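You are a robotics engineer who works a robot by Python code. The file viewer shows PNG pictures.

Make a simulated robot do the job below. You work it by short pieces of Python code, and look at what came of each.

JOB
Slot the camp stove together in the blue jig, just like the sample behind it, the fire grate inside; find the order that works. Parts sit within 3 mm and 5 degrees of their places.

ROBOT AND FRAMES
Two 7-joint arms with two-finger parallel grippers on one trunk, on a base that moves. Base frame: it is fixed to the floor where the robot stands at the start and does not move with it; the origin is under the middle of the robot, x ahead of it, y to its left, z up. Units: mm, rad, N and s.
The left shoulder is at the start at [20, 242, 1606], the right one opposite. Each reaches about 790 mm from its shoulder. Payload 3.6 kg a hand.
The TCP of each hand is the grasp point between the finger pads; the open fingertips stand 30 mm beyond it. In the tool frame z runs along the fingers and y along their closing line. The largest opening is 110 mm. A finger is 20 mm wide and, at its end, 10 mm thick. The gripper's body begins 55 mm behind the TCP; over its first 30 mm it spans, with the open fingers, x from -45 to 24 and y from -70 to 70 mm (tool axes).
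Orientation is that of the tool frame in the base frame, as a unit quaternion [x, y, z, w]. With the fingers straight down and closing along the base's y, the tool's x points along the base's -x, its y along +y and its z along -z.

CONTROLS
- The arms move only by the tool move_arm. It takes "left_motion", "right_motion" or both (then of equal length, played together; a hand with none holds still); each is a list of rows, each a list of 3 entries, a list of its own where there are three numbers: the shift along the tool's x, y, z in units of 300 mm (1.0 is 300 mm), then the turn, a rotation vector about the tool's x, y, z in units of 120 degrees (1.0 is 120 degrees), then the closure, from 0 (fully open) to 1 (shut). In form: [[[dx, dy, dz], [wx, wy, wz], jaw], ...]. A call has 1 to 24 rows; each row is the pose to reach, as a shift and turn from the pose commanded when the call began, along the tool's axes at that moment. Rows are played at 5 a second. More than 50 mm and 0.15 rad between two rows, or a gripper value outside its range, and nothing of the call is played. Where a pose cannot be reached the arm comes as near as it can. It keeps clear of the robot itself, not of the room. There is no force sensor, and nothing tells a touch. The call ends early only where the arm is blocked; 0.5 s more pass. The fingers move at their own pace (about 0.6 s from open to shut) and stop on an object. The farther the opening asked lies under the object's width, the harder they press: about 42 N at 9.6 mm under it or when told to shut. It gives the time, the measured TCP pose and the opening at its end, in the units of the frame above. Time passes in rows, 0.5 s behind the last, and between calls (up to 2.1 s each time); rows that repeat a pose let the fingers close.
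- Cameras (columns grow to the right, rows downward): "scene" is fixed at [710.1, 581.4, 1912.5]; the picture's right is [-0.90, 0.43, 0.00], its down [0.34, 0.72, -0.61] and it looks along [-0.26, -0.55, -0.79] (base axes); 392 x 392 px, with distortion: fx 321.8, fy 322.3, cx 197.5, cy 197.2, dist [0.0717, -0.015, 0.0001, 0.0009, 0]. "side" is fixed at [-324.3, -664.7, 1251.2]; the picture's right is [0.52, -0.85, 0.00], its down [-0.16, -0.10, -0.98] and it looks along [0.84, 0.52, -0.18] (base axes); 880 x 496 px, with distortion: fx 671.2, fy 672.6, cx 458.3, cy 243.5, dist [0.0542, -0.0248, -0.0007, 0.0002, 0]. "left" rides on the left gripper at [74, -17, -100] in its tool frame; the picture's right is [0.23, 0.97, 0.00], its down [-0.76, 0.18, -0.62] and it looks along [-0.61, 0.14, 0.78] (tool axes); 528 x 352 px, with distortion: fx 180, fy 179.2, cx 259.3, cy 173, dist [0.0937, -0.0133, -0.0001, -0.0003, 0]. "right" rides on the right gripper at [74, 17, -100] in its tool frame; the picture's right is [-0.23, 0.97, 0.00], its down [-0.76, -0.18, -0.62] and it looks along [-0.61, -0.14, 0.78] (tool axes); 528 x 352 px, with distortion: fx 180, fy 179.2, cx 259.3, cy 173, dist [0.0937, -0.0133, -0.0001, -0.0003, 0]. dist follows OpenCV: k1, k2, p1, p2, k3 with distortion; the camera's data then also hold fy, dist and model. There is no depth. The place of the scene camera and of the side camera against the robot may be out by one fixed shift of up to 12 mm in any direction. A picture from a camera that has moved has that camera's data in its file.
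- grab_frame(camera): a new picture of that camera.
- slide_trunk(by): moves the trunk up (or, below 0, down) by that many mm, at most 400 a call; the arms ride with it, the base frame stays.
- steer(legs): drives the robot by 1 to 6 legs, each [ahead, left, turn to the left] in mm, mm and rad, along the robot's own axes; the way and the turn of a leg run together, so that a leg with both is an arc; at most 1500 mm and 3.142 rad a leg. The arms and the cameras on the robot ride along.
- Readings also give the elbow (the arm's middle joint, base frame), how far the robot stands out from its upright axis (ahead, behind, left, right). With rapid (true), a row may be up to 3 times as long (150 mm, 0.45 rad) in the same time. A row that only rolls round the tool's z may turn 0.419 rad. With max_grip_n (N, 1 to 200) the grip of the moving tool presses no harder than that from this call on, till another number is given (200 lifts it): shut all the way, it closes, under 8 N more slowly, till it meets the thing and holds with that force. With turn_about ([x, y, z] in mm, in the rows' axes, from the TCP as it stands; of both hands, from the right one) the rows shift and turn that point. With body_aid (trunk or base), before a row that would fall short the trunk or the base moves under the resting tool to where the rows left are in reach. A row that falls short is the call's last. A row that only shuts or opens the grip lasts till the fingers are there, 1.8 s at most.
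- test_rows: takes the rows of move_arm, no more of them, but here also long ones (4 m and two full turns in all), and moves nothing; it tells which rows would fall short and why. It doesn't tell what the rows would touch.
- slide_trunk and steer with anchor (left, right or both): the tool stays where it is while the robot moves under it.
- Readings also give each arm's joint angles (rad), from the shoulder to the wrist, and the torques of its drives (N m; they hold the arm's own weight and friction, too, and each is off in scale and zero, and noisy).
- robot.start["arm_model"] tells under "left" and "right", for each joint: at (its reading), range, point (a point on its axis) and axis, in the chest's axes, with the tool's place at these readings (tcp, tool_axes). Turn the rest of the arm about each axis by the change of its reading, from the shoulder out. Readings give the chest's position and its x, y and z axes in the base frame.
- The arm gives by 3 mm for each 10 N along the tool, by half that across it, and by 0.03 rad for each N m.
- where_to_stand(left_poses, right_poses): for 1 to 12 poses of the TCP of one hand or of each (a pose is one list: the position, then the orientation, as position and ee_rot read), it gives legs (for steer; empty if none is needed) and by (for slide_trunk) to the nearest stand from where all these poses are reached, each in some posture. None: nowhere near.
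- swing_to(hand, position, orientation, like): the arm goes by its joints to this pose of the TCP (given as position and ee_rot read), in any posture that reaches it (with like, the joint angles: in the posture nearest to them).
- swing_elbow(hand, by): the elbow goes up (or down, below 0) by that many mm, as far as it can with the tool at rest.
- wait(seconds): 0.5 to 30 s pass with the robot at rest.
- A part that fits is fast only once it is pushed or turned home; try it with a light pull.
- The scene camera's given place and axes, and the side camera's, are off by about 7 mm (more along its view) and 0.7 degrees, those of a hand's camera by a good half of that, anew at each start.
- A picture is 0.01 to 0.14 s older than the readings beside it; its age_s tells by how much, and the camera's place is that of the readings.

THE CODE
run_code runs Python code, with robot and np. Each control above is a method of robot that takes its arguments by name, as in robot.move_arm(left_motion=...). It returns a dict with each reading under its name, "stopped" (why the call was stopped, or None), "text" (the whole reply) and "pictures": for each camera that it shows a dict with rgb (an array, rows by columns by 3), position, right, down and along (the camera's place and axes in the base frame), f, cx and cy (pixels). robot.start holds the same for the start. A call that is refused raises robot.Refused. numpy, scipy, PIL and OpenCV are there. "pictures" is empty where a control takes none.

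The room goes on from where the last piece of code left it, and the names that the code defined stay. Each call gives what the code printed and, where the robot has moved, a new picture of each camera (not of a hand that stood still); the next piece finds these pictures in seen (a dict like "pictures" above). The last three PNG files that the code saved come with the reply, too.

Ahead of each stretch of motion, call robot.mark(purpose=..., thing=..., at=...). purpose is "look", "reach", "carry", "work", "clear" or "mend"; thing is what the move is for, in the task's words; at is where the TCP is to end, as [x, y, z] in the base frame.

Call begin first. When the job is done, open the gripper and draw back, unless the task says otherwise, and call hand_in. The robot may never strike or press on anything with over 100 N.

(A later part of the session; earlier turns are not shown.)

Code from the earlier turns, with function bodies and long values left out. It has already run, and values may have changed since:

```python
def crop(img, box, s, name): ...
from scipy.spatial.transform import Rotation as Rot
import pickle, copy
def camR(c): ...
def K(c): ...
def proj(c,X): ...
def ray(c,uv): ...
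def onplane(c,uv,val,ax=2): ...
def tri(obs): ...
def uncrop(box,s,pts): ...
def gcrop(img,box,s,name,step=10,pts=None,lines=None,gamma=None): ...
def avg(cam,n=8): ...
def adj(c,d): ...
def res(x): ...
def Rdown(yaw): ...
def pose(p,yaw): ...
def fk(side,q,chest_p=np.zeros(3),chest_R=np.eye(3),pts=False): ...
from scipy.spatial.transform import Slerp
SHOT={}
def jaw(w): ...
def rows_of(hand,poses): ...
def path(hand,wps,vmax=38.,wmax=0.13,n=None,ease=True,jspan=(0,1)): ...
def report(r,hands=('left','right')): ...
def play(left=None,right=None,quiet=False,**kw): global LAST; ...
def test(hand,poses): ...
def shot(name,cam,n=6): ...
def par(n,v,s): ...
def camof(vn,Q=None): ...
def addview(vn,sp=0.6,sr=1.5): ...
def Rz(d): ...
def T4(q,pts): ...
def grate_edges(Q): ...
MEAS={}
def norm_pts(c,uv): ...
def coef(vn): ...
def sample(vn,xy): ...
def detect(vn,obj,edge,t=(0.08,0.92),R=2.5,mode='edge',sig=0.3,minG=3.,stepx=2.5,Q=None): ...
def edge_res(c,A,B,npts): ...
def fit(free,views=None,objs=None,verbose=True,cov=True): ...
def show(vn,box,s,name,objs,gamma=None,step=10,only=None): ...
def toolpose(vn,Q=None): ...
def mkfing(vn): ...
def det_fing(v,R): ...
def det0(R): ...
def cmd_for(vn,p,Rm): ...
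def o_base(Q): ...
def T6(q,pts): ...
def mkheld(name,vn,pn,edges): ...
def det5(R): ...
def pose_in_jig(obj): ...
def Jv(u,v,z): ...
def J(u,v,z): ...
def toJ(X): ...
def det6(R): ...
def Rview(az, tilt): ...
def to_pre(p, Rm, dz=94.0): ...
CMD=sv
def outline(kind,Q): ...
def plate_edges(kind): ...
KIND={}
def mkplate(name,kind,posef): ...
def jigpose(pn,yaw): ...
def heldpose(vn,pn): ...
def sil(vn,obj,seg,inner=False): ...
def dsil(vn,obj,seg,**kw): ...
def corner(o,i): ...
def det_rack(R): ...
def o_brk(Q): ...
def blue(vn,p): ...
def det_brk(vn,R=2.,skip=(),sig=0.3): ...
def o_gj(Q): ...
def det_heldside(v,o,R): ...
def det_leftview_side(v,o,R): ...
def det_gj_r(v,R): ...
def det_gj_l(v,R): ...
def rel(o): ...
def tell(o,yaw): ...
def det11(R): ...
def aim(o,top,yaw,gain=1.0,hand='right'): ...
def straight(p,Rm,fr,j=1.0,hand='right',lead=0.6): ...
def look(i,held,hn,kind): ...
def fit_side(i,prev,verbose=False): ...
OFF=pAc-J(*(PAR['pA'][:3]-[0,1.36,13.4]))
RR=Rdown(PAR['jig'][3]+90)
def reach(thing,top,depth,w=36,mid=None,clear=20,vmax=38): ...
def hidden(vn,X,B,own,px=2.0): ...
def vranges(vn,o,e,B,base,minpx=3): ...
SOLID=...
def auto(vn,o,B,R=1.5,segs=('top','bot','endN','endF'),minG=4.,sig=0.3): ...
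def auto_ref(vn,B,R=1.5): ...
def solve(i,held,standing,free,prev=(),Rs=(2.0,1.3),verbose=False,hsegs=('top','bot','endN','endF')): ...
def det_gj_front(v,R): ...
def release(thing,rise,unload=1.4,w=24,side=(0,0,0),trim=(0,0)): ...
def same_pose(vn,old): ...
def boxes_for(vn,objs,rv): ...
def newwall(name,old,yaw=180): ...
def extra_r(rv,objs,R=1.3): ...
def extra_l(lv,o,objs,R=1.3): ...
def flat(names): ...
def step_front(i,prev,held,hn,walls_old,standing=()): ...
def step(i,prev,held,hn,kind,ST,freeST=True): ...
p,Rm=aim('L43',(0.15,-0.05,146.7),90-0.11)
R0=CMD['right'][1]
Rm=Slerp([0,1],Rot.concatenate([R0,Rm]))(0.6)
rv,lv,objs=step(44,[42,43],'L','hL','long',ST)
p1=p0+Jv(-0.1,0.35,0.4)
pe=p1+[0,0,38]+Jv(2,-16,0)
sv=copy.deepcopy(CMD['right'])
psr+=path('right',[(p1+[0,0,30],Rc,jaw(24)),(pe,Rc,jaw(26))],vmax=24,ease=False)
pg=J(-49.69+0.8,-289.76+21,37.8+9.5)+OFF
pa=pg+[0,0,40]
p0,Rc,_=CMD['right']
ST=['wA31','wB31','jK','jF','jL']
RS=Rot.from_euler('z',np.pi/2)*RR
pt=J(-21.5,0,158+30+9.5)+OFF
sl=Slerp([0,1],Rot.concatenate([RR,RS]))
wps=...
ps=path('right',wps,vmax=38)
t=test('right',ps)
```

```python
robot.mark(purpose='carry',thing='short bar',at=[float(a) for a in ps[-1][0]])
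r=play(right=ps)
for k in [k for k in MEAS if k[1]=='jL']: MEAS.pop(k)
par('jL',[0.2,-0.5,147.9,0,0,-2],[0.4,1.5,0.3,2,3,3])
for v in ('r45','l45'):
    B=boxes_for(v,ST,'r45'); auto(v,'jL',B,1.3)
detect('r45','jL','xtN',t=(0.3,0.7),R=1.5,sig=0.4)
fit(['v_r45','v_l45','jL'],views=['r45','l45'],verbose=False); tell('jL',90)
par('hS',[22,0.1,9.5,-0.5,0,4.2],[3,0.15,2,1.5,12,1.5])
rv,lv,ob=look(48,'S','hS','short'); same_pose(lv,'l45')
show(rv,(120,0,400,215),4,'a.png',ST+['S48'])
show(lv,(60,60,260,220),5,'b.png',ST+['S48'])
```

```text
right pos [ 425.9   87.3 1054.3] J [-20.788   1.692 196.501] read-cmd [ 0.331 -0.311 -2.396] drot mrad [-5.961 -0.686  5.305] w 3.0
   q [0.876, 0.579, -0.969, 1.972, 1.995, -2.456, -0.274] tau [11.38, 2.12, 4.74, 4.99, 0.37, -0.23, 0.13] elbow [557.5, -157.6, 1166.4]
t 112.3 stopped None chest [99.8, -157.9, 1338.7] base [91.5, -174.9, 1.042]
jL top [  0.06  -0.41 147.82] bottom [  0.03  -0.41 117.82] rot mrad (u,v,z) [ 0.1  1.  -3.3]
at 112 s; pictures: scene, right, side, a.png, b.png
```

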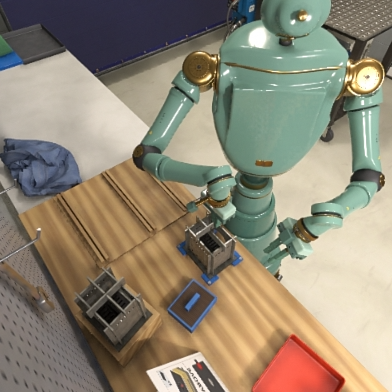

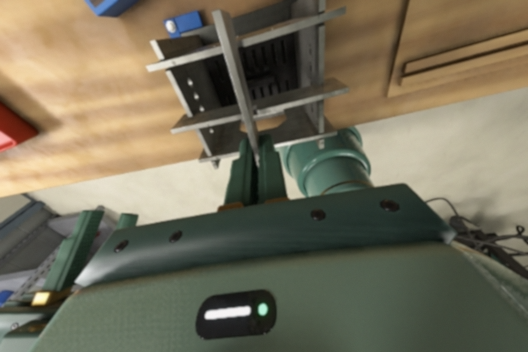

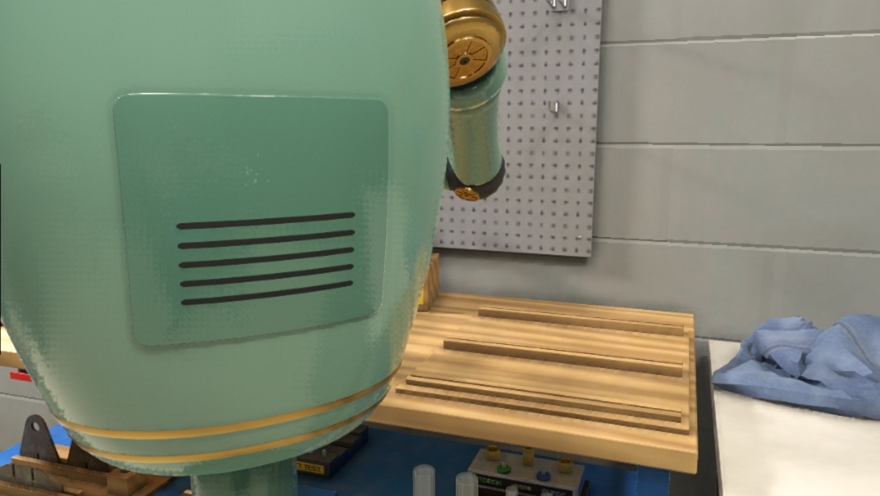

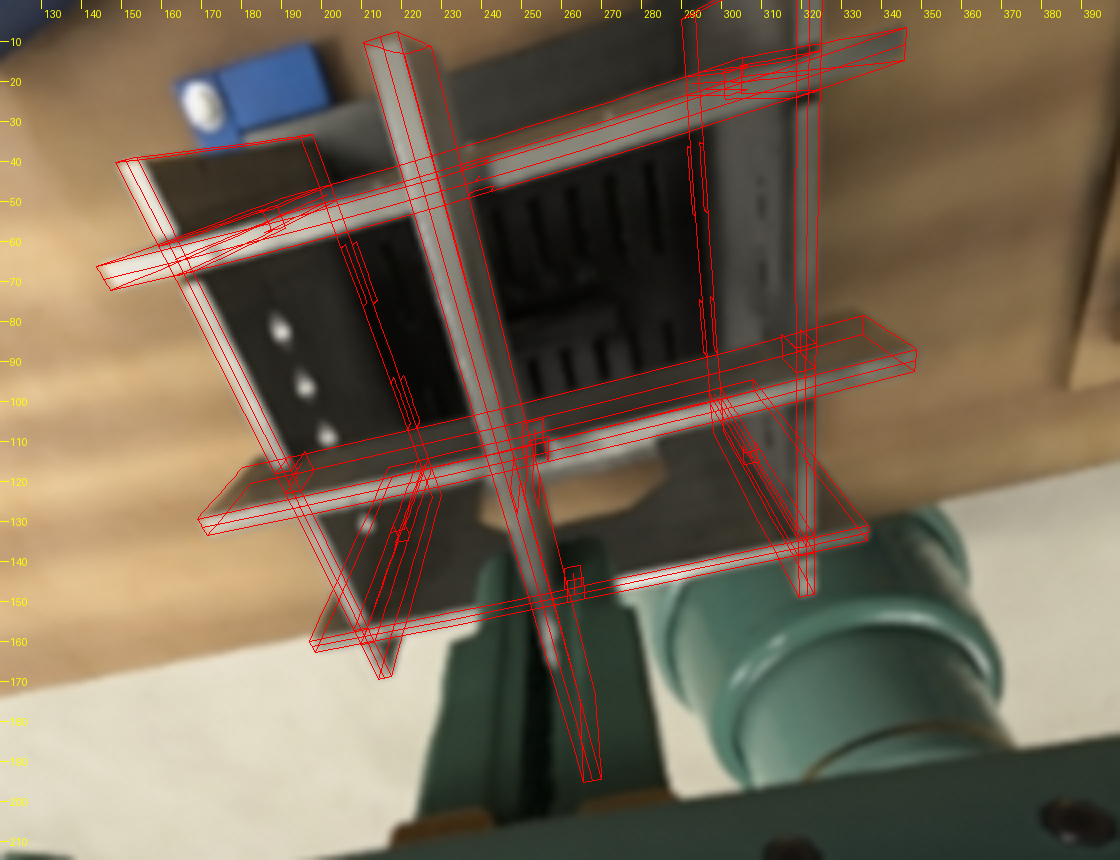

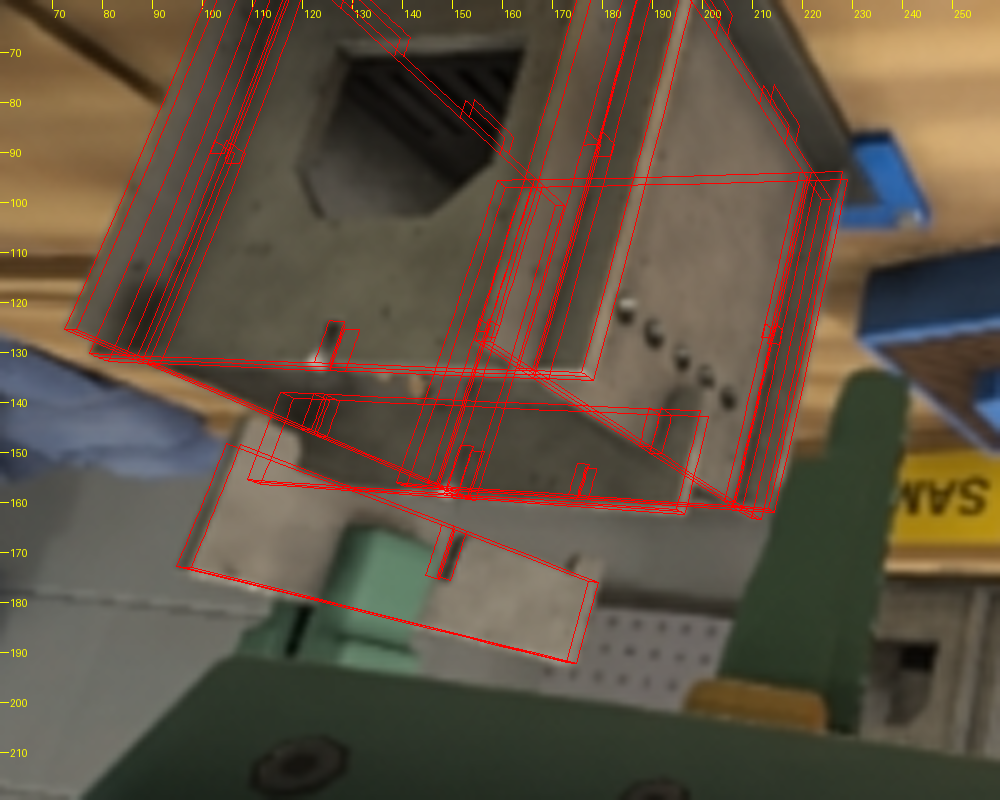

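```python
gcrop(SHOT['l48']['rgb'],(90,125,205,200),9,'a.png')
gcrop(SHOT['l42']['rgb'],(95,125,210,190),9,'b.png')
gcrop(SHOT['l46']['rgb'],(95,115,215,175),9,'c.png')
```

```text
at 112 s; pictures: a.png, b.png, c.png
```

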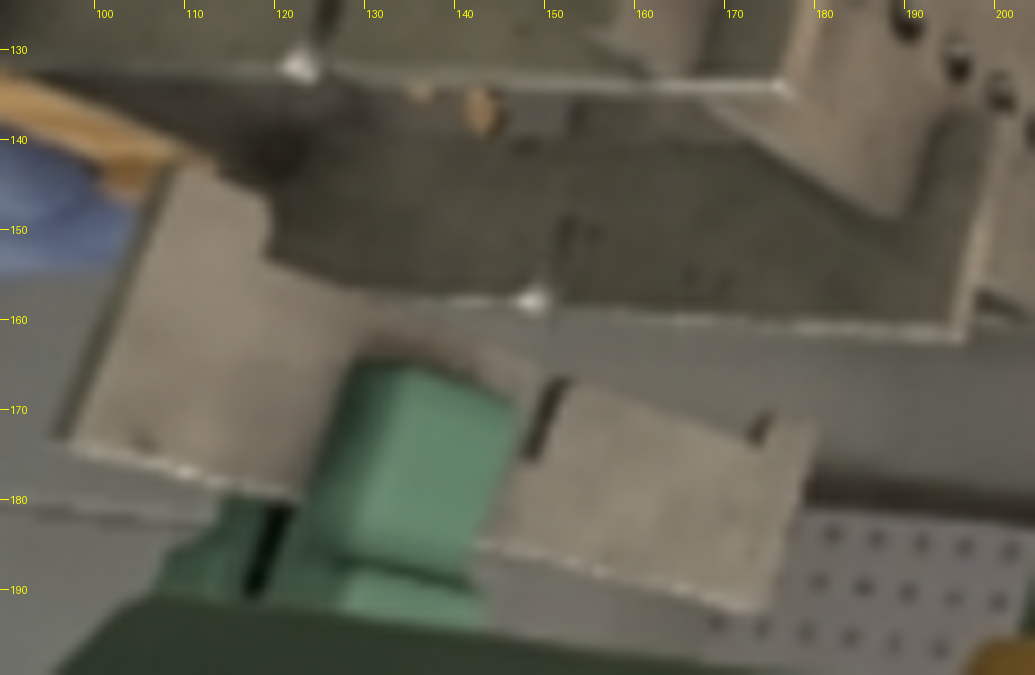

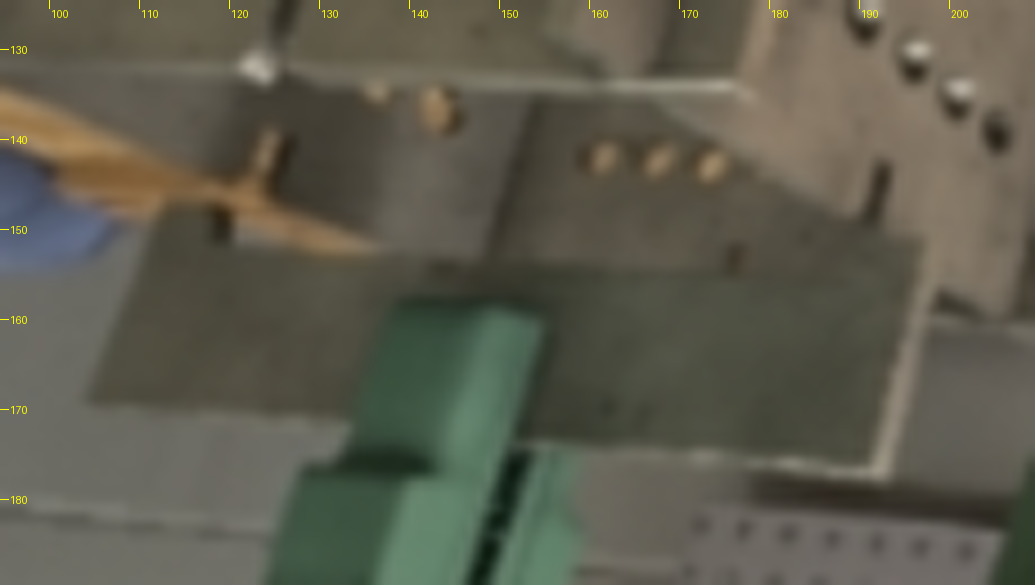

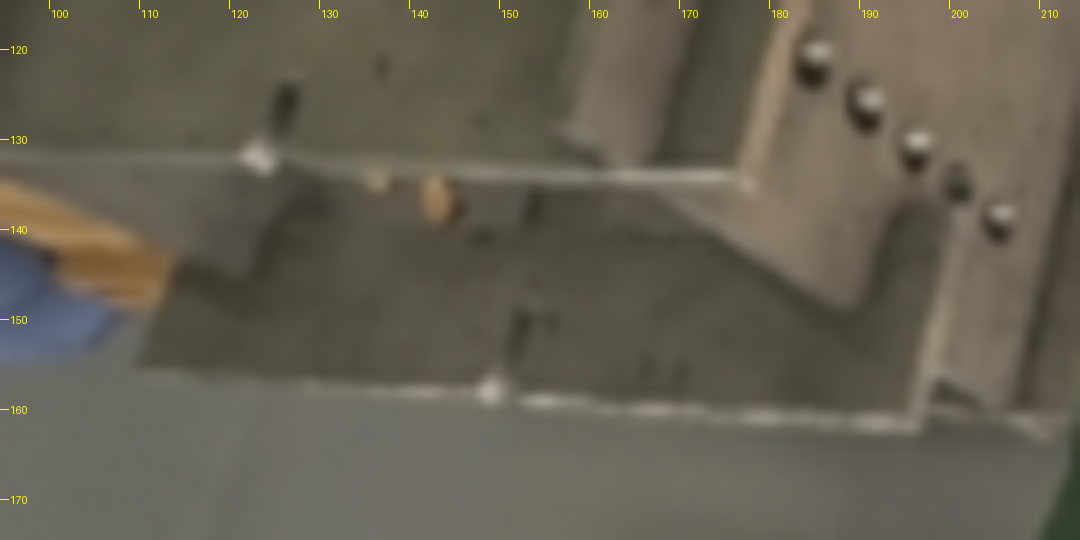

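```python
SOLID[('short','bot')]=[(0.14,0.45),(0.55,0.86)]; SOLID[('long','bot')]=[(0.12,0.88)]
solve(48,'S',ST,[],Rs=(3,)); solve(48,'S',ST,['hS'],Rs=(2.5,1.5))
_,_,objs=solve(48,'S',ST,['hS']+ST,prev=(45,42),Rs=(1.3,)); extra_r(rv,objs)
def ends_r(rv,names=('jK','jF','jL')):
    for o in names:
        for e in ('xtN','xtF'): detect(rv,o,e,t=(0.3,0.7),R=1.5,sig=0.4)
ends_r(rv)
vs=['r48','l48','r45','l45','r42','l42']; fit(['v_'+v for v in vs]+['hS']+ST,views=vs,verbose=False)
s=fit(['v_r48','v_l48','hS'],views=['r48','l48'])
for o in ST: tell(o,180 if KIND[o]=='side' else 90)
tell('S48',180)
show(rv,(135,0,360,180),5,'a.png',objs)
show(lv,(85,115,215,200),8,'b.png',objs)
```

```text
v_r48 [-0.73  0.22 -1.25  0.57 -1.87 -0.22] +- [0.23 0.15 0.12 0.8  1.   0.63]
v_l48 [ 0.34  0.63 -1.46 -0.13  0.52 -1.89] +- [0.41 0.53 0.37 1.42 1.38 0.99]
hS [21.62  0.2   9.28 -1.34 -0.05  5.  ] +- [0.08 0.07 0.27 1.42 3.83 1.22]
l48 brk.NRub:0.13/0.06(8) brk.NRvt:0.06/0.07(9) brk.NRevb:0.08/0.05(3) brk.NLub:-0.21/0.05(10) brk.NLeut:-0.00/0.16(2) brk.NLevt:0.05/0.06(3) brk.FLut:0.02/0.11(5) brk.FLeub:0.02/0.02(2) wA31.top+:-0.32/0.19(11) wA31.bot-:-0.06/0.06(10) wA31.endF+:-0.02/0.10(34) wA31.endF-:-0.06/0.12(14) wB31.top+:0.61/0.69(14) wB31.bot-:-0.15/0.15(4) wB31.endF+:0.04/0.20(33) jK.bot+:0.73/0.00(1) jK.endF-:-0.28/0.60(17) jF.top-:0.07/0.35(27) jF.bot+:0.05/0.09(23) jF.endF-:0.19/0.15(34) jL.top-:-0.96/0.60(20) jL.bot+:0.08/0.29(11) jL.endF-:0.10/0.08(5) S48.top+:-0.23/0.46(6) S48.bot-:0.21/0.29(14) S48.endN-:-0.08/0.20(4) S48.endF+:0.18/0.05(8) S48.endF-:-0.10/0.04(8) 
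r48 brk.FLut:0.20/0.16(10) brk.FLvt:-0.33/0.00(2) base.F:0.39/0.07(17) wA31.top-:0.25/0.13(40) wA31.top+:-0.30/0.19(40) wA31.bot+:-0.02/0.15(3) wA31.endN+:0.28/0.07(16) wA31.endF+:-0.49/0.07(2) wB31.top+:-0.05/0.26(35) wB31.top-:0.16/0.22(37) wB31.bot-:-0.20/0.16(4) wB31.endF-:0.03/0.20(2) jK.top+:0.10/0.20(59) jK.top-:0.69/0.18(51) jK.bot-:-0.18/0.20(28) jK.endN-:-0.52/0.61(6) jK.endF-:0.35/0.35(4) jF.top+:-0.18/0.16(26) jF.top-:0.14/0.18(28) jF.endN-:-0.20/0.10(6) jF.endF-:0.26/0.05(3) jL.top+:-0.15/0.32(58) jL.top-:0.09/0.16(62) jL.bot-:0.27/0.39(35) jL.endN-:-0.05/0.06(5) jL.endF-:0.29/0.28(5) S48.top-:0.54/0.33(53) S48.top+:-0.17/0.11(54) S48.bot+:-0.28/0.19(27) S48.endN+:-0.12/0.22(3) S48.xtN:0.24/0.04(2) wA31.xtN:-0.18/0.02(2) wA31.xtF:-0.40/0.08(2) wB31.xtF:0.07/0.05(2) jK.xtN:0.13/0.02(2) jK.xtF:-0.30/0.04(2) jF.xtN:-0.16/0.01(2) jF.xtF:-0.38/0.14(2) jL.xtN:-0.56/0.11(2) jL.xtF:0.45/0.08(2) 
wA31 top [  0.09  60.11 129.88] bottom [ 0.06 60.14 -0.26] rot mrad (u,v,z) [ 0.2  0.3 -1.7]
wB31 top [ -0.1  -59.96 130.21] bottom [ -0.19 -60.19   0.07] rot mrad (u,v,z) [-1.8  0.7 -1.6]
jK top [ 45.08  -0.39 130.61] bottom [45.63 -0.01  0.7 ] rot mrad (u,v,z) [ 3.  -4.2 -1.2]
jF top [-45.06   0.2  130.  ] bottom [-45.39   0.09   0.09] rot mrad (u,v,z) [-0.8  2.5 -3.4]
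jL top [  0.01  -0.53 147.87] bottom [ -0.01  -0.56 117.87] rot mrad (u,v,z) [-0.7  0.7 -3. ]
S48 top [  1.11   1.06 188.11] bottom [  1.12   0.84 158.43] rot mrad (u,v,z) [-7.3 -0.5 -2.6]
at 112 s; pictures: a.png, b.png
```

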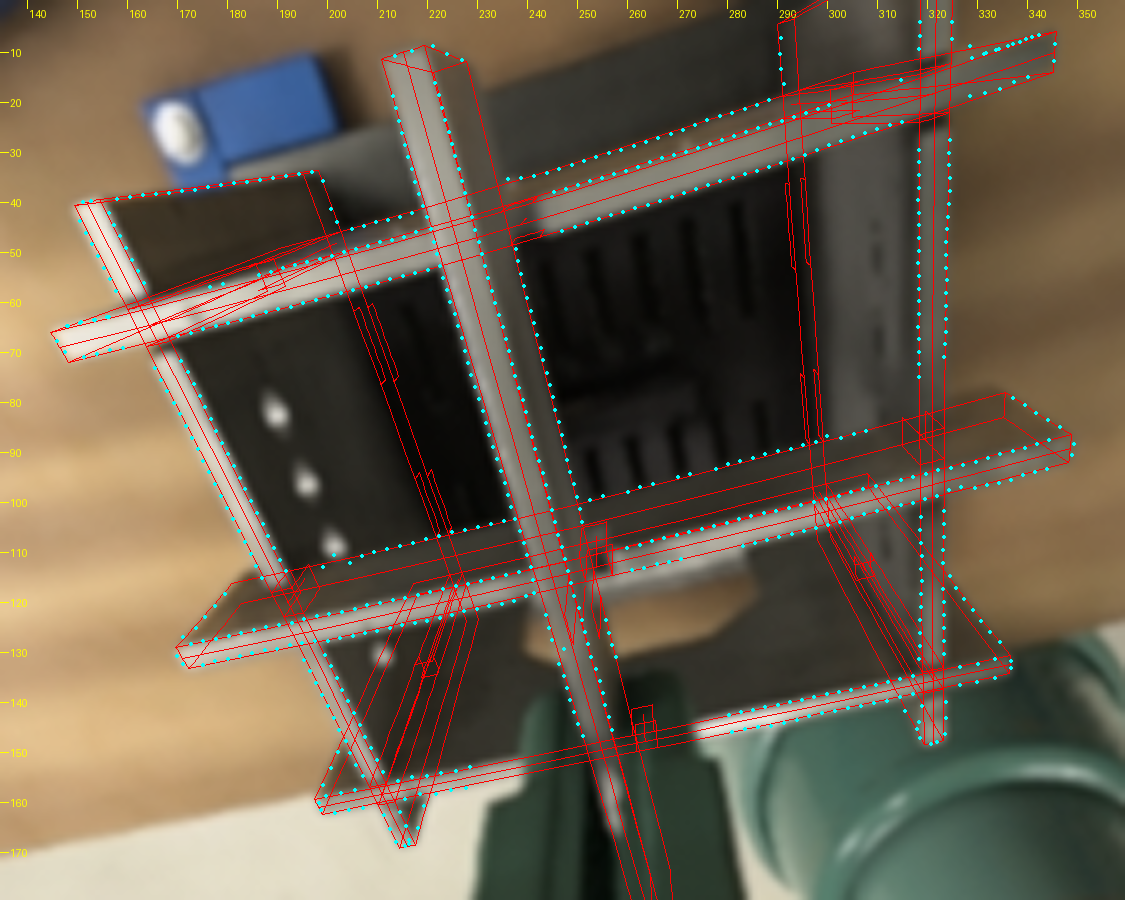

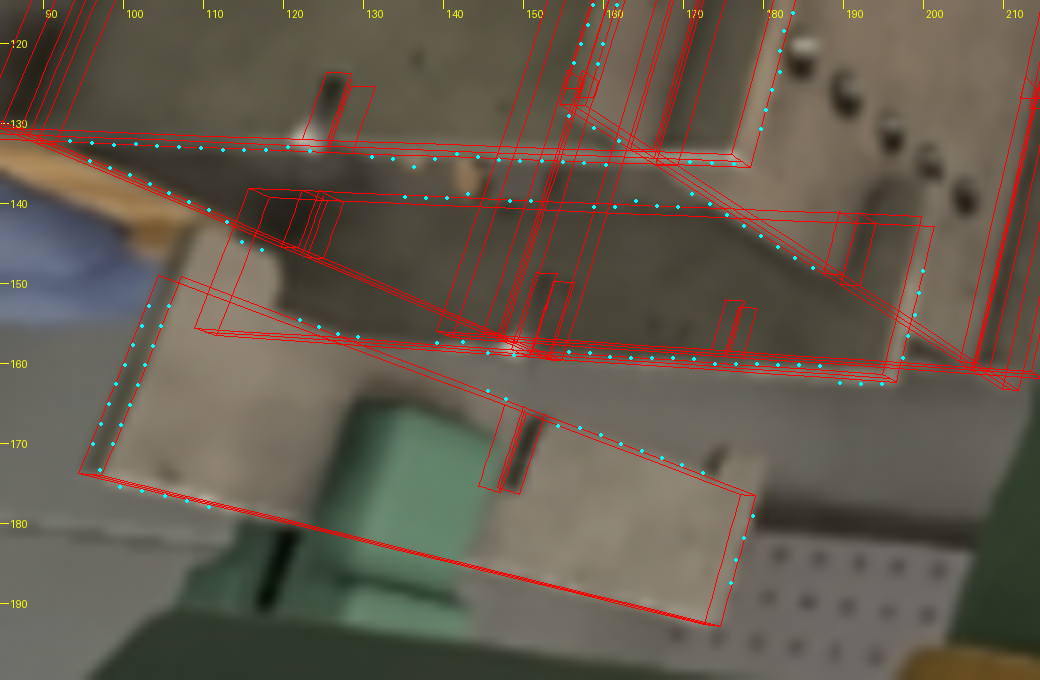

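```python
p,Rm=aim('S48',(0.0,-0.4,164.6),180-0.23)
R0=CMD['right'][1]
print(toJ(p),toJ(CMD['right'][0]), (R0.inv()*Rm).as_rotvec())
Rm=Slerp([0,1],Rot.concatenate([R0,Rm]))(0.6)
ps=straight(p,Rm,[0.12,0.3,0.48,0.68,0.88,1.0],lead=0.25)
robot.mark(purpose='carry',thing='short bar',at=[float(a) for a in p])
r=play(right=ps)
def stepS(i,prev):
    rv,lv,objs=step(i,prev,'S','hS','short',ST,freeST=False)
    ends_r(rv); vs=[rv,lv]+['%s%d'%(a,k) for k in prev for a in 'rl']
    fit(['v_'+v for v in vs]+['hS']+ST,views=vs,verbose=False); print('--')
    for o in ST: tell(o,180 if KIND[o]=='side' else 90)
    tell('S%d'%i,180)
    show(rv,(115,0,380,190),4,'a.png',objs)
    show(lv,(85,100,215,190),8,'b.png',objs)
    return rv,lv,objs
rv,lv,objs=stepS(49,[45,48])
```

```text
[-22.141   0.566 175.406] [-21.039   2.07  198.897] [ 0.007 -0.     0.001]
right pos [ 426.7   87.2 1031.9] J [-20.032   1.413 174.101] read-cmd [ 1.862  1.304 -1.305] drot mrad [1.554 1.384 6.133] w 3.0
   q [0.791, 0.564, -0.93, 1.957, 1.883, -2.416, -0.353] tau [9.92, 2.18, 4.38, 6.34, 0.26, -0.2, 0.17] elbow [548.8, -168.0, 1144.8]
t 113.7 stopped None chest [99.7, -157.7, 1338.7] base [91.5, -174.9, 1.042]
wA31 top [  0.09  60.11 129.88] bottom [ 0.06 60.14 -0.26] rot mrad (u,v,z) [ 0.2  0.3 -1.7]
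wB31 top [ -0.1  -59.96 130.21] bottom [ -0.19 -60.19   0.07] rot mrad (u,v,z) [-1.8  0.7 -1.6]
jK top [ 45.08  -0.39 130.61] bottom [45.63 -0.01  0.7 ] rot mrad (u,v,z) [ 3.  -4.2 -1.2]
jF top [-45.06   0.2  130.  ] bottom [-45.39   0.09   0.09] rot mrad (u,v,z) [-0.8  2.5 -3.4]
jL top [  0.01  -0.53 147.87] bottom [ -0.01  -0.56 117.87] rot mrad (u,v,z) [-0.7  0.7 -3. ]
S49 top [  0.34   0.09 165.53] bottom [  0.28   0.06 135.85] rot mrad (u,v,z) [-0.9  2.2  1.4]
[21.63   0.197  9.316 -2.266 -0.437  4.687] [-0.209  0.169 -1.824  0.939  2.286  0.578] [ 0.19   0.756 -1.434 -0.184  0.244 -1.396]
--
wA31 top [  0.    60.17 129.93] bottom [-0.12 60.15 -0.21] rot mrad (u,v,z) [-0.1  0.9 -3.1]
wB31 top [ -0.18 -59.95 130.17] bottom [ -0.23 -60.34   0.03] rot mrad (u,v,z) [-3.   0.4 -2.2]
jK top [ 45.05  -0.5  130.42] bottom [45.47  0.1   0.51] rot mrad (u,v,z) [ 4.7 -3.2 -0.7]
jF top [-45.16   0.11 129.98] bottom [-45.42  -0.03   0.07] rot mrad (u,v,z) [-1.1  2.  -3.7]
jL top [ -0.04  -0.56 147.87] bottom [ -0.06  -0.59 117.87] rot mrad (u,v,z) [-1.   0.8 -2.9]
S49 top [  0.3    0.16 165.51] bottom [  0.24   0.11 135.83] rot mrad (u,v,z) [-1.7  2.2  1.7]
at 114 s; pictures: scene, right, side, a.png, b.png
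```

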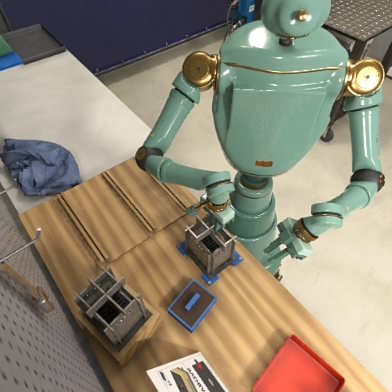

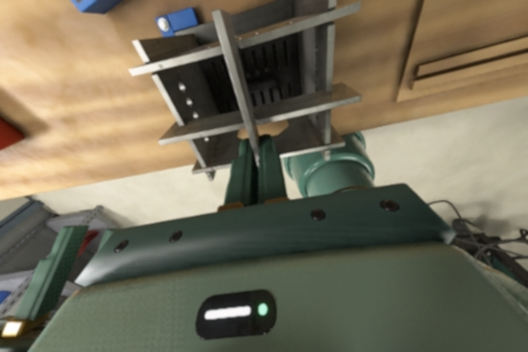

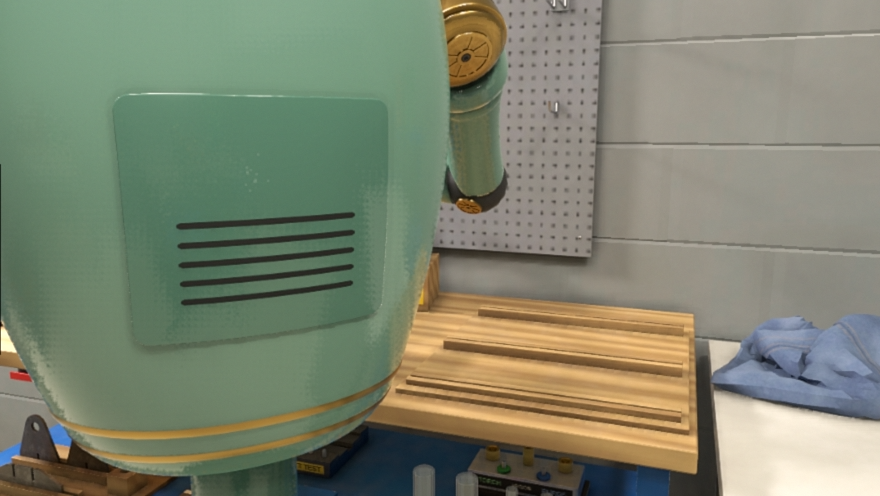

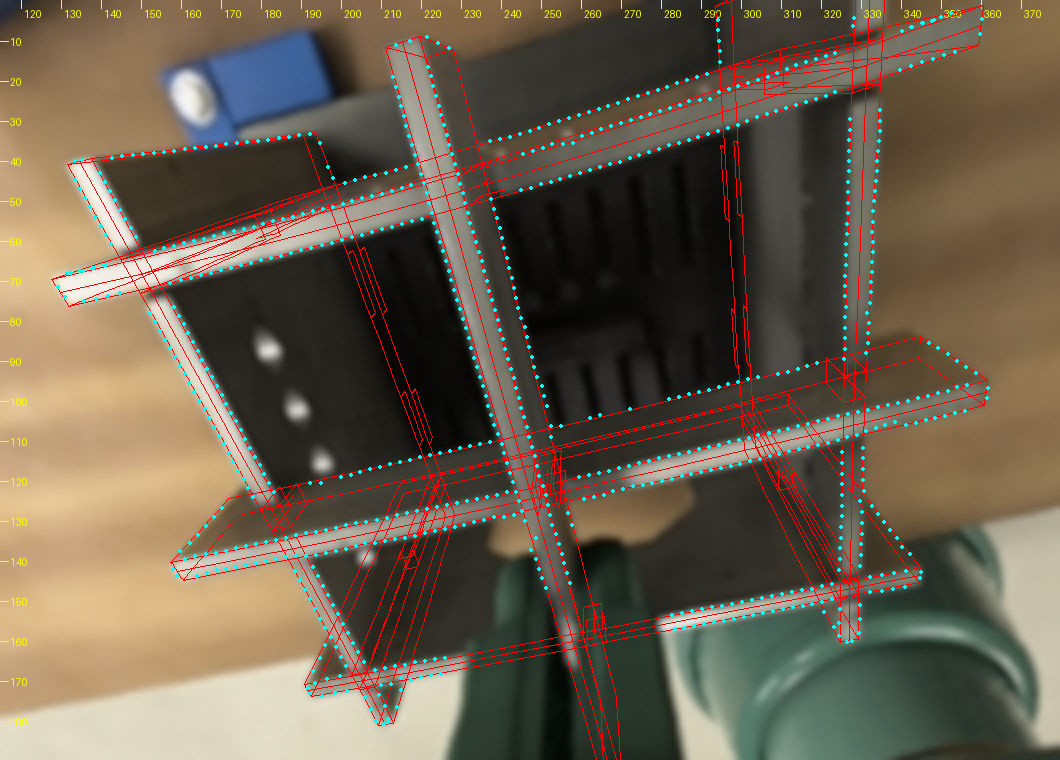

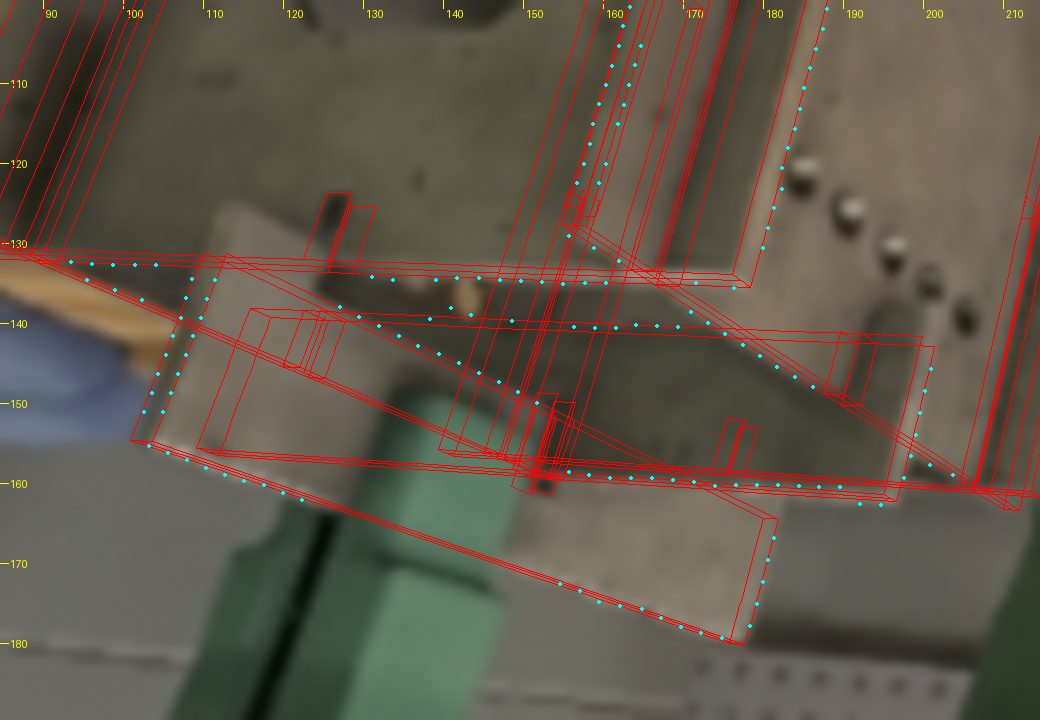

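```python
p,Rm=aim('S49',(-0.05,-0.35,155.6),180-0.2)
R0=CMD['right'][1]
print(toJ(p),toJ(CMD['right'][0]), (R0.inv()*Rm).as_rotvec())
Rm=Slerp([0,1],Rot.concatenate([R0,Rm]))(0.8)
ps=straight(p,Rm,[0.12,0.35,0.6,0.85,1.0],lead=0.15)
robot.mark(purpose='work',thing='short bar',at=[float(a) for a in p])
r=play(right=ps)
rv,lv,objs=stepS(50,[48,49])
```

```text
[-22.51    0.159 165.444] [-22.141   0.566 175.406] [0.002 0.002 0.005]
right pos [ 424.6   84.9 1021.5] J [-22.6    -0.35  163.701] read-cmd [ 0.028 -0.515 -1.743] drot mrad [-1.893  0.578  2.117] w 3.0
   q [0.764, 0.555, -0.929, 1.948, 1.843, -2.402, -0.367] tau [10.13, 2.67, 3.52, 6.48, 0.51, -0.22, 0.2] elbow [539.9, -169.6, 1139.0]
t 115.1 stopped None chest [99.7, -157.5, 1338.7] base [91.5, -174.9, 1.042]
wA31 top [  0.    60.17 129.93] bottom [-0.12 60.15 -0.21] rot mrad (u,v,z) [-0.1  0.9 -3.1]
wB31 top [ -0.18 -59.95 130.17] bottom [ -0.23 -60.34   0.03] rot mrad (u,v,z) [-3.   0.4 -2.2]
jK top [ 45.05  -0.5  130.42] bottom [45.47  0.1   0.51] rot mrad (u,v,z) [ 4.7 -3.2 -0.7]
jF top [-45.16   0.11 129.98] bottom [-45.42  -0.03   0.07] rot mrad (u,v,z) [-1.1  2.  -3.7]
jL top [ -0.04  -0.56 147.87] bottom [ -0.06  -0.59 117.87] rot mrad (u,v,z) [-1.   0.8 -2.9]
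S50 top [ -0.79  -0.32 155.86] bottom [ -0.84  -0.43 126.18] rot mrad (u,v,z) [-4.   1.6 -6.3]
[21.619  0.2    9.344 -3.09   0.152  4.287] [-0.671 -0.936 -3.335 -0.294  3.189 -0.742] [ 0.11   0.688 -0.99   0.759 -0.259 -1.804]
--
wA31 top [  0.06  60.01 129.8 ] bottom [-0.15 60.07 -0.34] rot mrad (u,v,z) [ 0.4  1.7 -3.7]
wB31 top [ -0.28 -60.11 130.18] bottom [ -0.28 -60.5    0.04] rot mrad (u,v,z) [-3.   0.  -2.6]
jK top [ 45.17  -0.79 130.34] bottom [45.35 -0.2   0.43] rot mrad (u,v,z) [ 4.5 -1.4 -0.5]
jF top [-45.27  -0.13 129.83] bottom [-45.26  -0.24  -0.08] rot mrad (u,v,z) [-0.8 -0.1 -4. ]
jL top [ -0.19  -0.7  147.96] bottom [ -0.1   -0.74 117.96] rot mrad (u,v,z) [-1.3 -3.2 -2.2]
S50 top [ -0.76  -0.5  155.79] bottom [ -0.81  -0.6  126.11] rot mrad (u,v,z) [-3.6  1.6 -6.5]
at 115 s; pictures: scene, right, side, a.png, b.png
```

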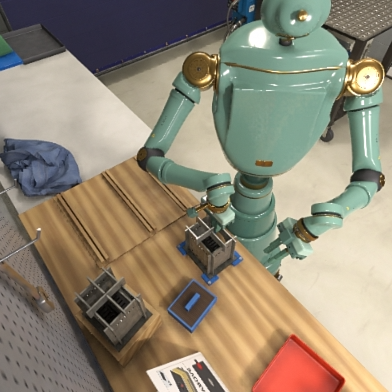

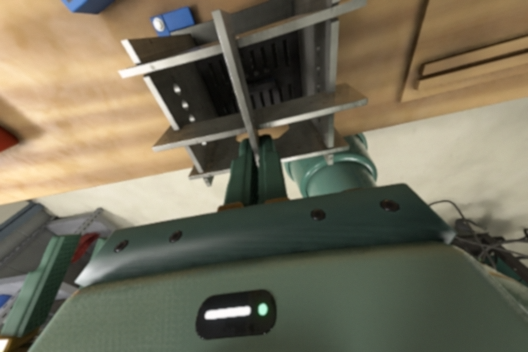

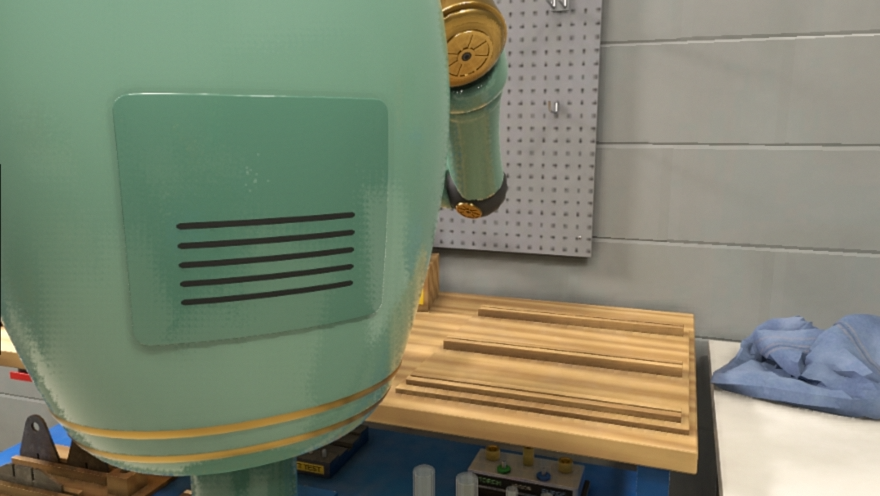

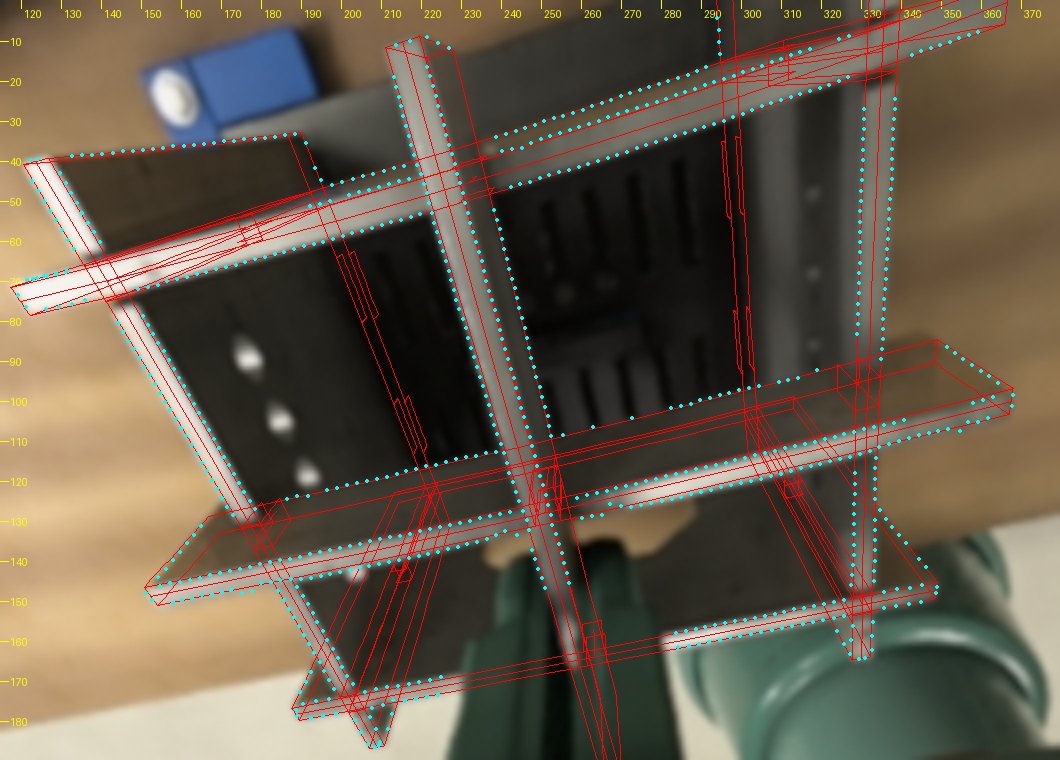

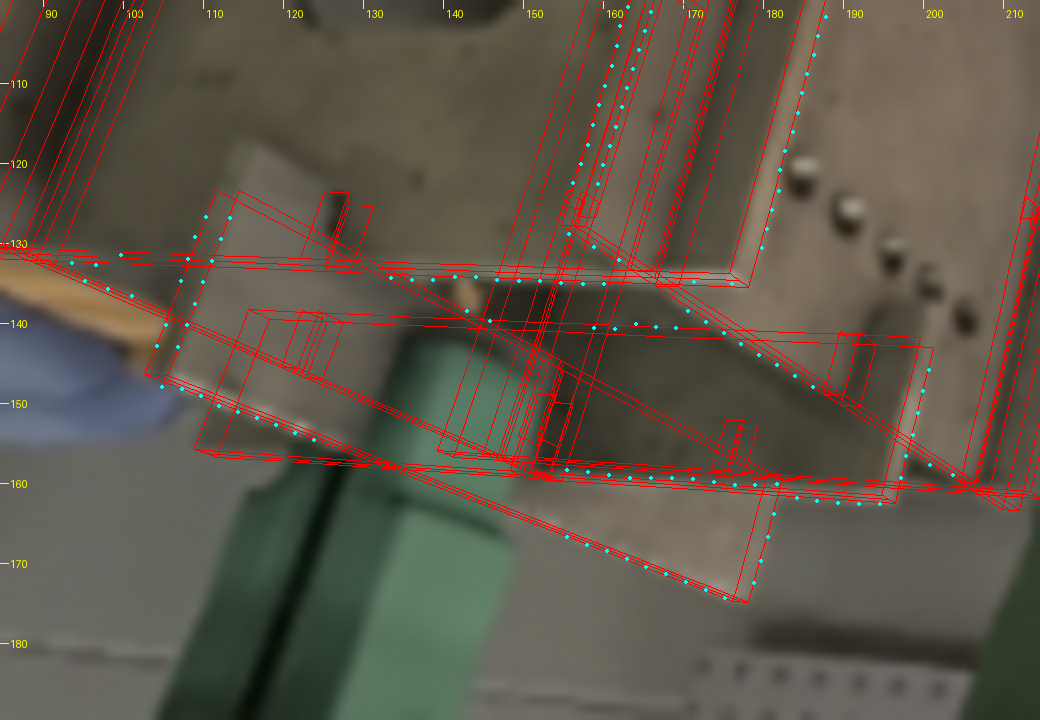

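```python
p,Rm=aim('S50',(-0.15,-0.45,146.2),180-0.3)
R0=CMD['right'][1]
print(toJ(p),toJ(CMD['right'][0]), (R0.inv()*Rm).as_rotvec())
Rm=Slerp([0,1],Rot.concatenate([R0,Rm]))(0.6)
ps=straight(p,Rm,[0.15,0.42,0.7,0.9,1.0],lead=0.2)
robot.mark(purpose='work',thing='short bar',at=[float(a) for a in p])
r=play(right=ps)
rv,lv,objs=stepS(51,[49,50])
```

```text
[-21.912   0.14  155.818] [-22.51    0.159 165.444] [ 0.004  0.002 -0.001]
right pos [ 423.5   86.1 1014.2] J [-23.398   1.069 156.401] read-cmd [-1.658  0.566  0.583] drot mrad [-1.796 -2.724  3.531] w 3.0
   q [0.742, 0.548, -0.918, 1.936, 1.803, -2.386, -0.398] tau [8.15, 3.08, 2.9, 4.79, 0.36, -0.03, 0.09] elbow [538.1, -169.9, 1136.0]
t 116.5 stopped None chest [100.0, -159.1, 1338.0] base [91.5, -174.9, 1.042]
wA31 top [  0.06  60.01 129.8 ] bottom [-0.15 60.07 -0.34] rot mrad (u,v,z) [ 0.4  1.7 -3.7]
wB31 top [ -0.28 -60.11 130.18] bottom [ -0.28 -60.5    0.04] rot mrad (u,v,z) [-3.   0.  -2.6]
jK top [ 45.17  -0.79 130.34] bottom [45.35 -0.2   0.43] rot mrad (u,v,z) [ 4.5 -1.4 -0.5]
jF top [-45.27  -0.13 129.83] bottom [-45.26  -0.24  -0.08] rot mrad (u,v,z) [-0.8 -0.1 -4. ]
jL top [ -0.19  -0.7  147.96] bottom [ -0.1   -0.74 117.96] rot mrad (u,v,z) [-1.3 -3.2 -2.2]
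S51 top [ -0.51  -0.15 148.33] bottom [ -0.43  -0.19 118.65] rot mrad (u,v,z) [-1.3 -2.9 -4.6]
[21.607  0.219  9.396 -3.26   1.67   3.534] [-0.995  0.718 -2.042  0.513  4.691  0.2  ] [ 0.181  1.238 -1.64   0.607  0.264 -1.458]
--
wA31 top [  0.12  59.9  129.76] bottom [-0.12 60.04 -0.38] rot mrad (u,v,z) [ 1.1  1.8 -4.1]
wB31 top [ -0.32 -60.15 130.18] bottom [ -0.34 -60.49   0.04] rot mrad (u,v,z) [-2.6  0.1 -3.8]
jK top [ 45.19  -0.96 130.4 ] bottom [45.35 -0.54  0.49] rot mrad (u,v,z) [ 3.3 -1.2 -0.2]
jF top [-45.27  -0.22 129.8 ] bottom [-45.26  -0.29  -0.11] rot mrad (u,v,z) [-0.5 -0.  -3.7]
jL top [ -0.26  -0.7  147.83] bottom [ -0.15  -0.75 117.83] rot mrad (u,v,z) [-1.7 -3.6 -2.4]
S51 top [ -0.54  -0.2  148.18] bottom [ -0.45  -0.24 118.5 ] rot mrad (u,v,z) [-1.1 -3.2 -5. ]
at 117 s; pictures: scene, right, side, a.png, b.png
```

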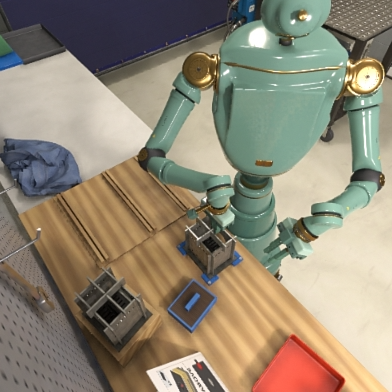

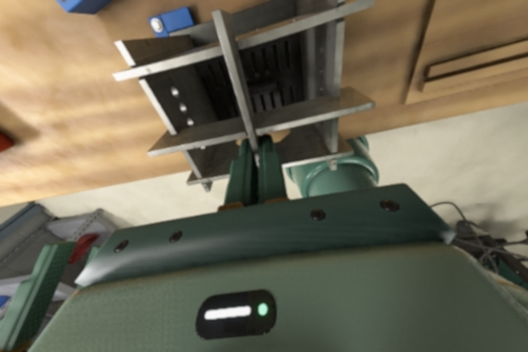

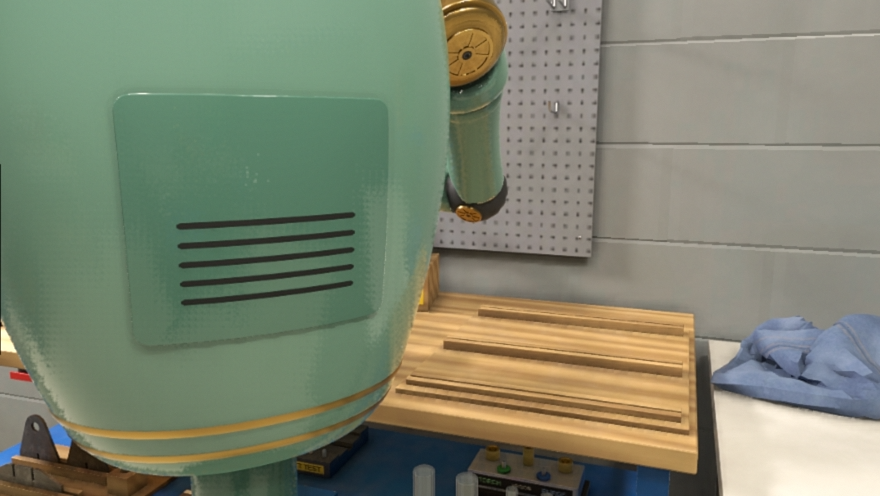

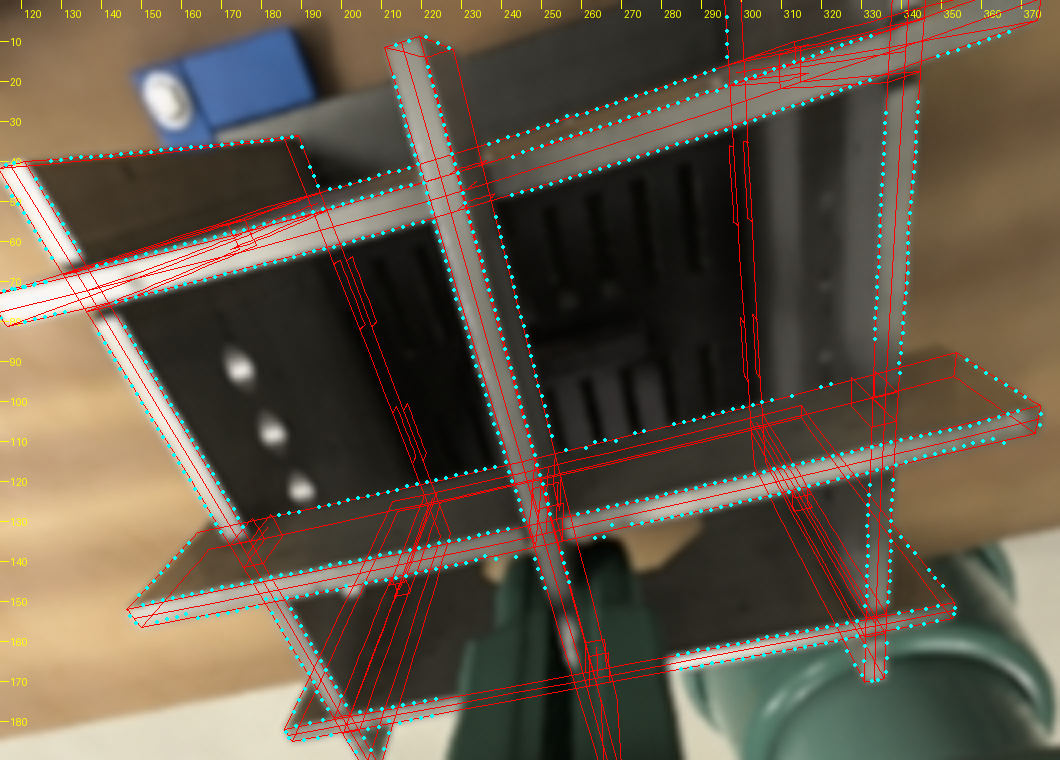

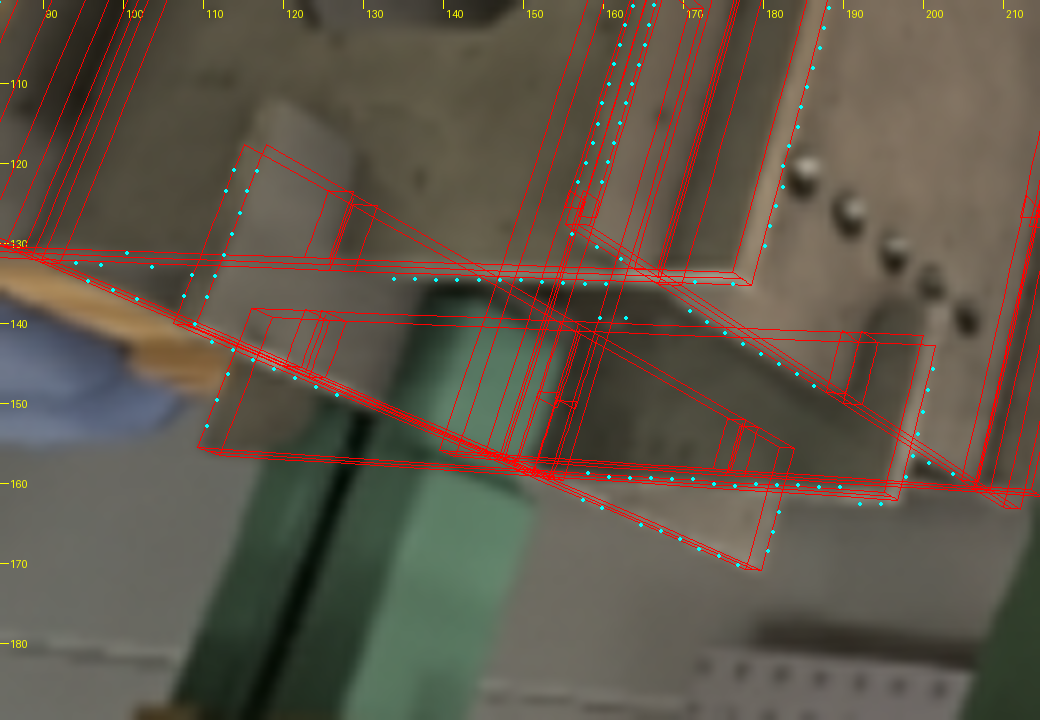

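```python
p0,Rc,_=CMD['right']; p1=p0+Jv(-0.6,0.3,1.7); pe=J(0,-120,285)+OFF
psr=[(p1,Rc,1.0),(p1,Rc,jaw(7.5)),(p1+[0,0,2],Rc,jaw(11)),(p1+[0,0,8],Rc,jaw(24))]
sv=copy.deepcopy(CMD['right']); CMD['right']=list(psr[-1])
psr+=path('right',[(p1+[0,0,44],Rc,jaw(30)),(pe,Rc,0.0)],vmax=32); CMD['right']=sv
pl,Rl,jl=CMD['left']; ple=pl+Jv(-25,45,45)
psl=path('left',[(ple,Rl,0.0)],n=len(psr))
for a in psr: print(np.round(toJ(a[0]),1), round(a[2],2))
tl=test('left',psl); tr=test('right',psr)
if 'every row' in tl['text'] and 'every row' in tr['text']:
    robot.mark(purpose='clear',thing='short bar',at=[float(a) for a in pe])
    r=play(left=psl,right=psr)
    rv,lv,_=look(52,None,None,None)
    gcrop(SHOT['r52']['rgb'],(90,30,290,190),5,'a.png')
    gcrop(SHOT['l52']['rgb'],(80,0,260,170),6,'b.png')
    gcrop(SHOT['sc52']['rgb'],(60,190,260,370),5,'c.png')
```

```text
[-22.5   0.4 157.5] 1.0
[-22.5   0.4 157.5] 0.93
[-22.5   0.4 159.5] 0.9
[-22.5   0.4 165.5] 0.78
[-22.5   0.4 173.8] 0.77
[-22.5   0.4 197. ] 0.74
[-21.7  -3.5 220.4] 0.6
[-18.8 -18.5 241.9] 0.45
[-14.  -43.4 260.7] 0.3
[ -7.5 -76.9 275.6] 0.15
[  -1.7 -107.1  283.5] 0.04
[   0.5 -117.9  285.4] 0.0
every row is in reach
every row is in reach
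left pos [ 279.4  295.5 1081. ] J [-116.139  237.738  223.201] read-cmd [-1.069  0.873 -0.51 ] drot mrad [-5.72  -2.221  2.44 ] w 110.0
   q [0.768, 0.41, -0.665, 1.686, 1.611, -1.705, 0.054] tau [10.04, 0.91, 3.3, 2.85, 0.18, 0.59, -0.01] elbow [-81.5, 216.3, 1134.8]
right pos [ 471.8  -25.5 1141.5] J [  -1.724 -118.588  283.701] read-cmd [-1.978 -1.137 -1.696] drot mrad [-1.796 -2.724  3.531] w 109.8
   q [0.983, 1.035, -0.867, 2.36, 2.349, -2.4, -0.229] tau [8.36, 4.93, 4.27, 1.55, 0.43, -0.28, 0.18] elbow [619.2, -264.3, 1246.6]
t 119.3 stopped None chest [100.1, -158.8, 1338.1] base [91.5, -174.9, 1.042]
at 119 s; pictures: scene, right, left, side, a.png, b.png, c.png
```

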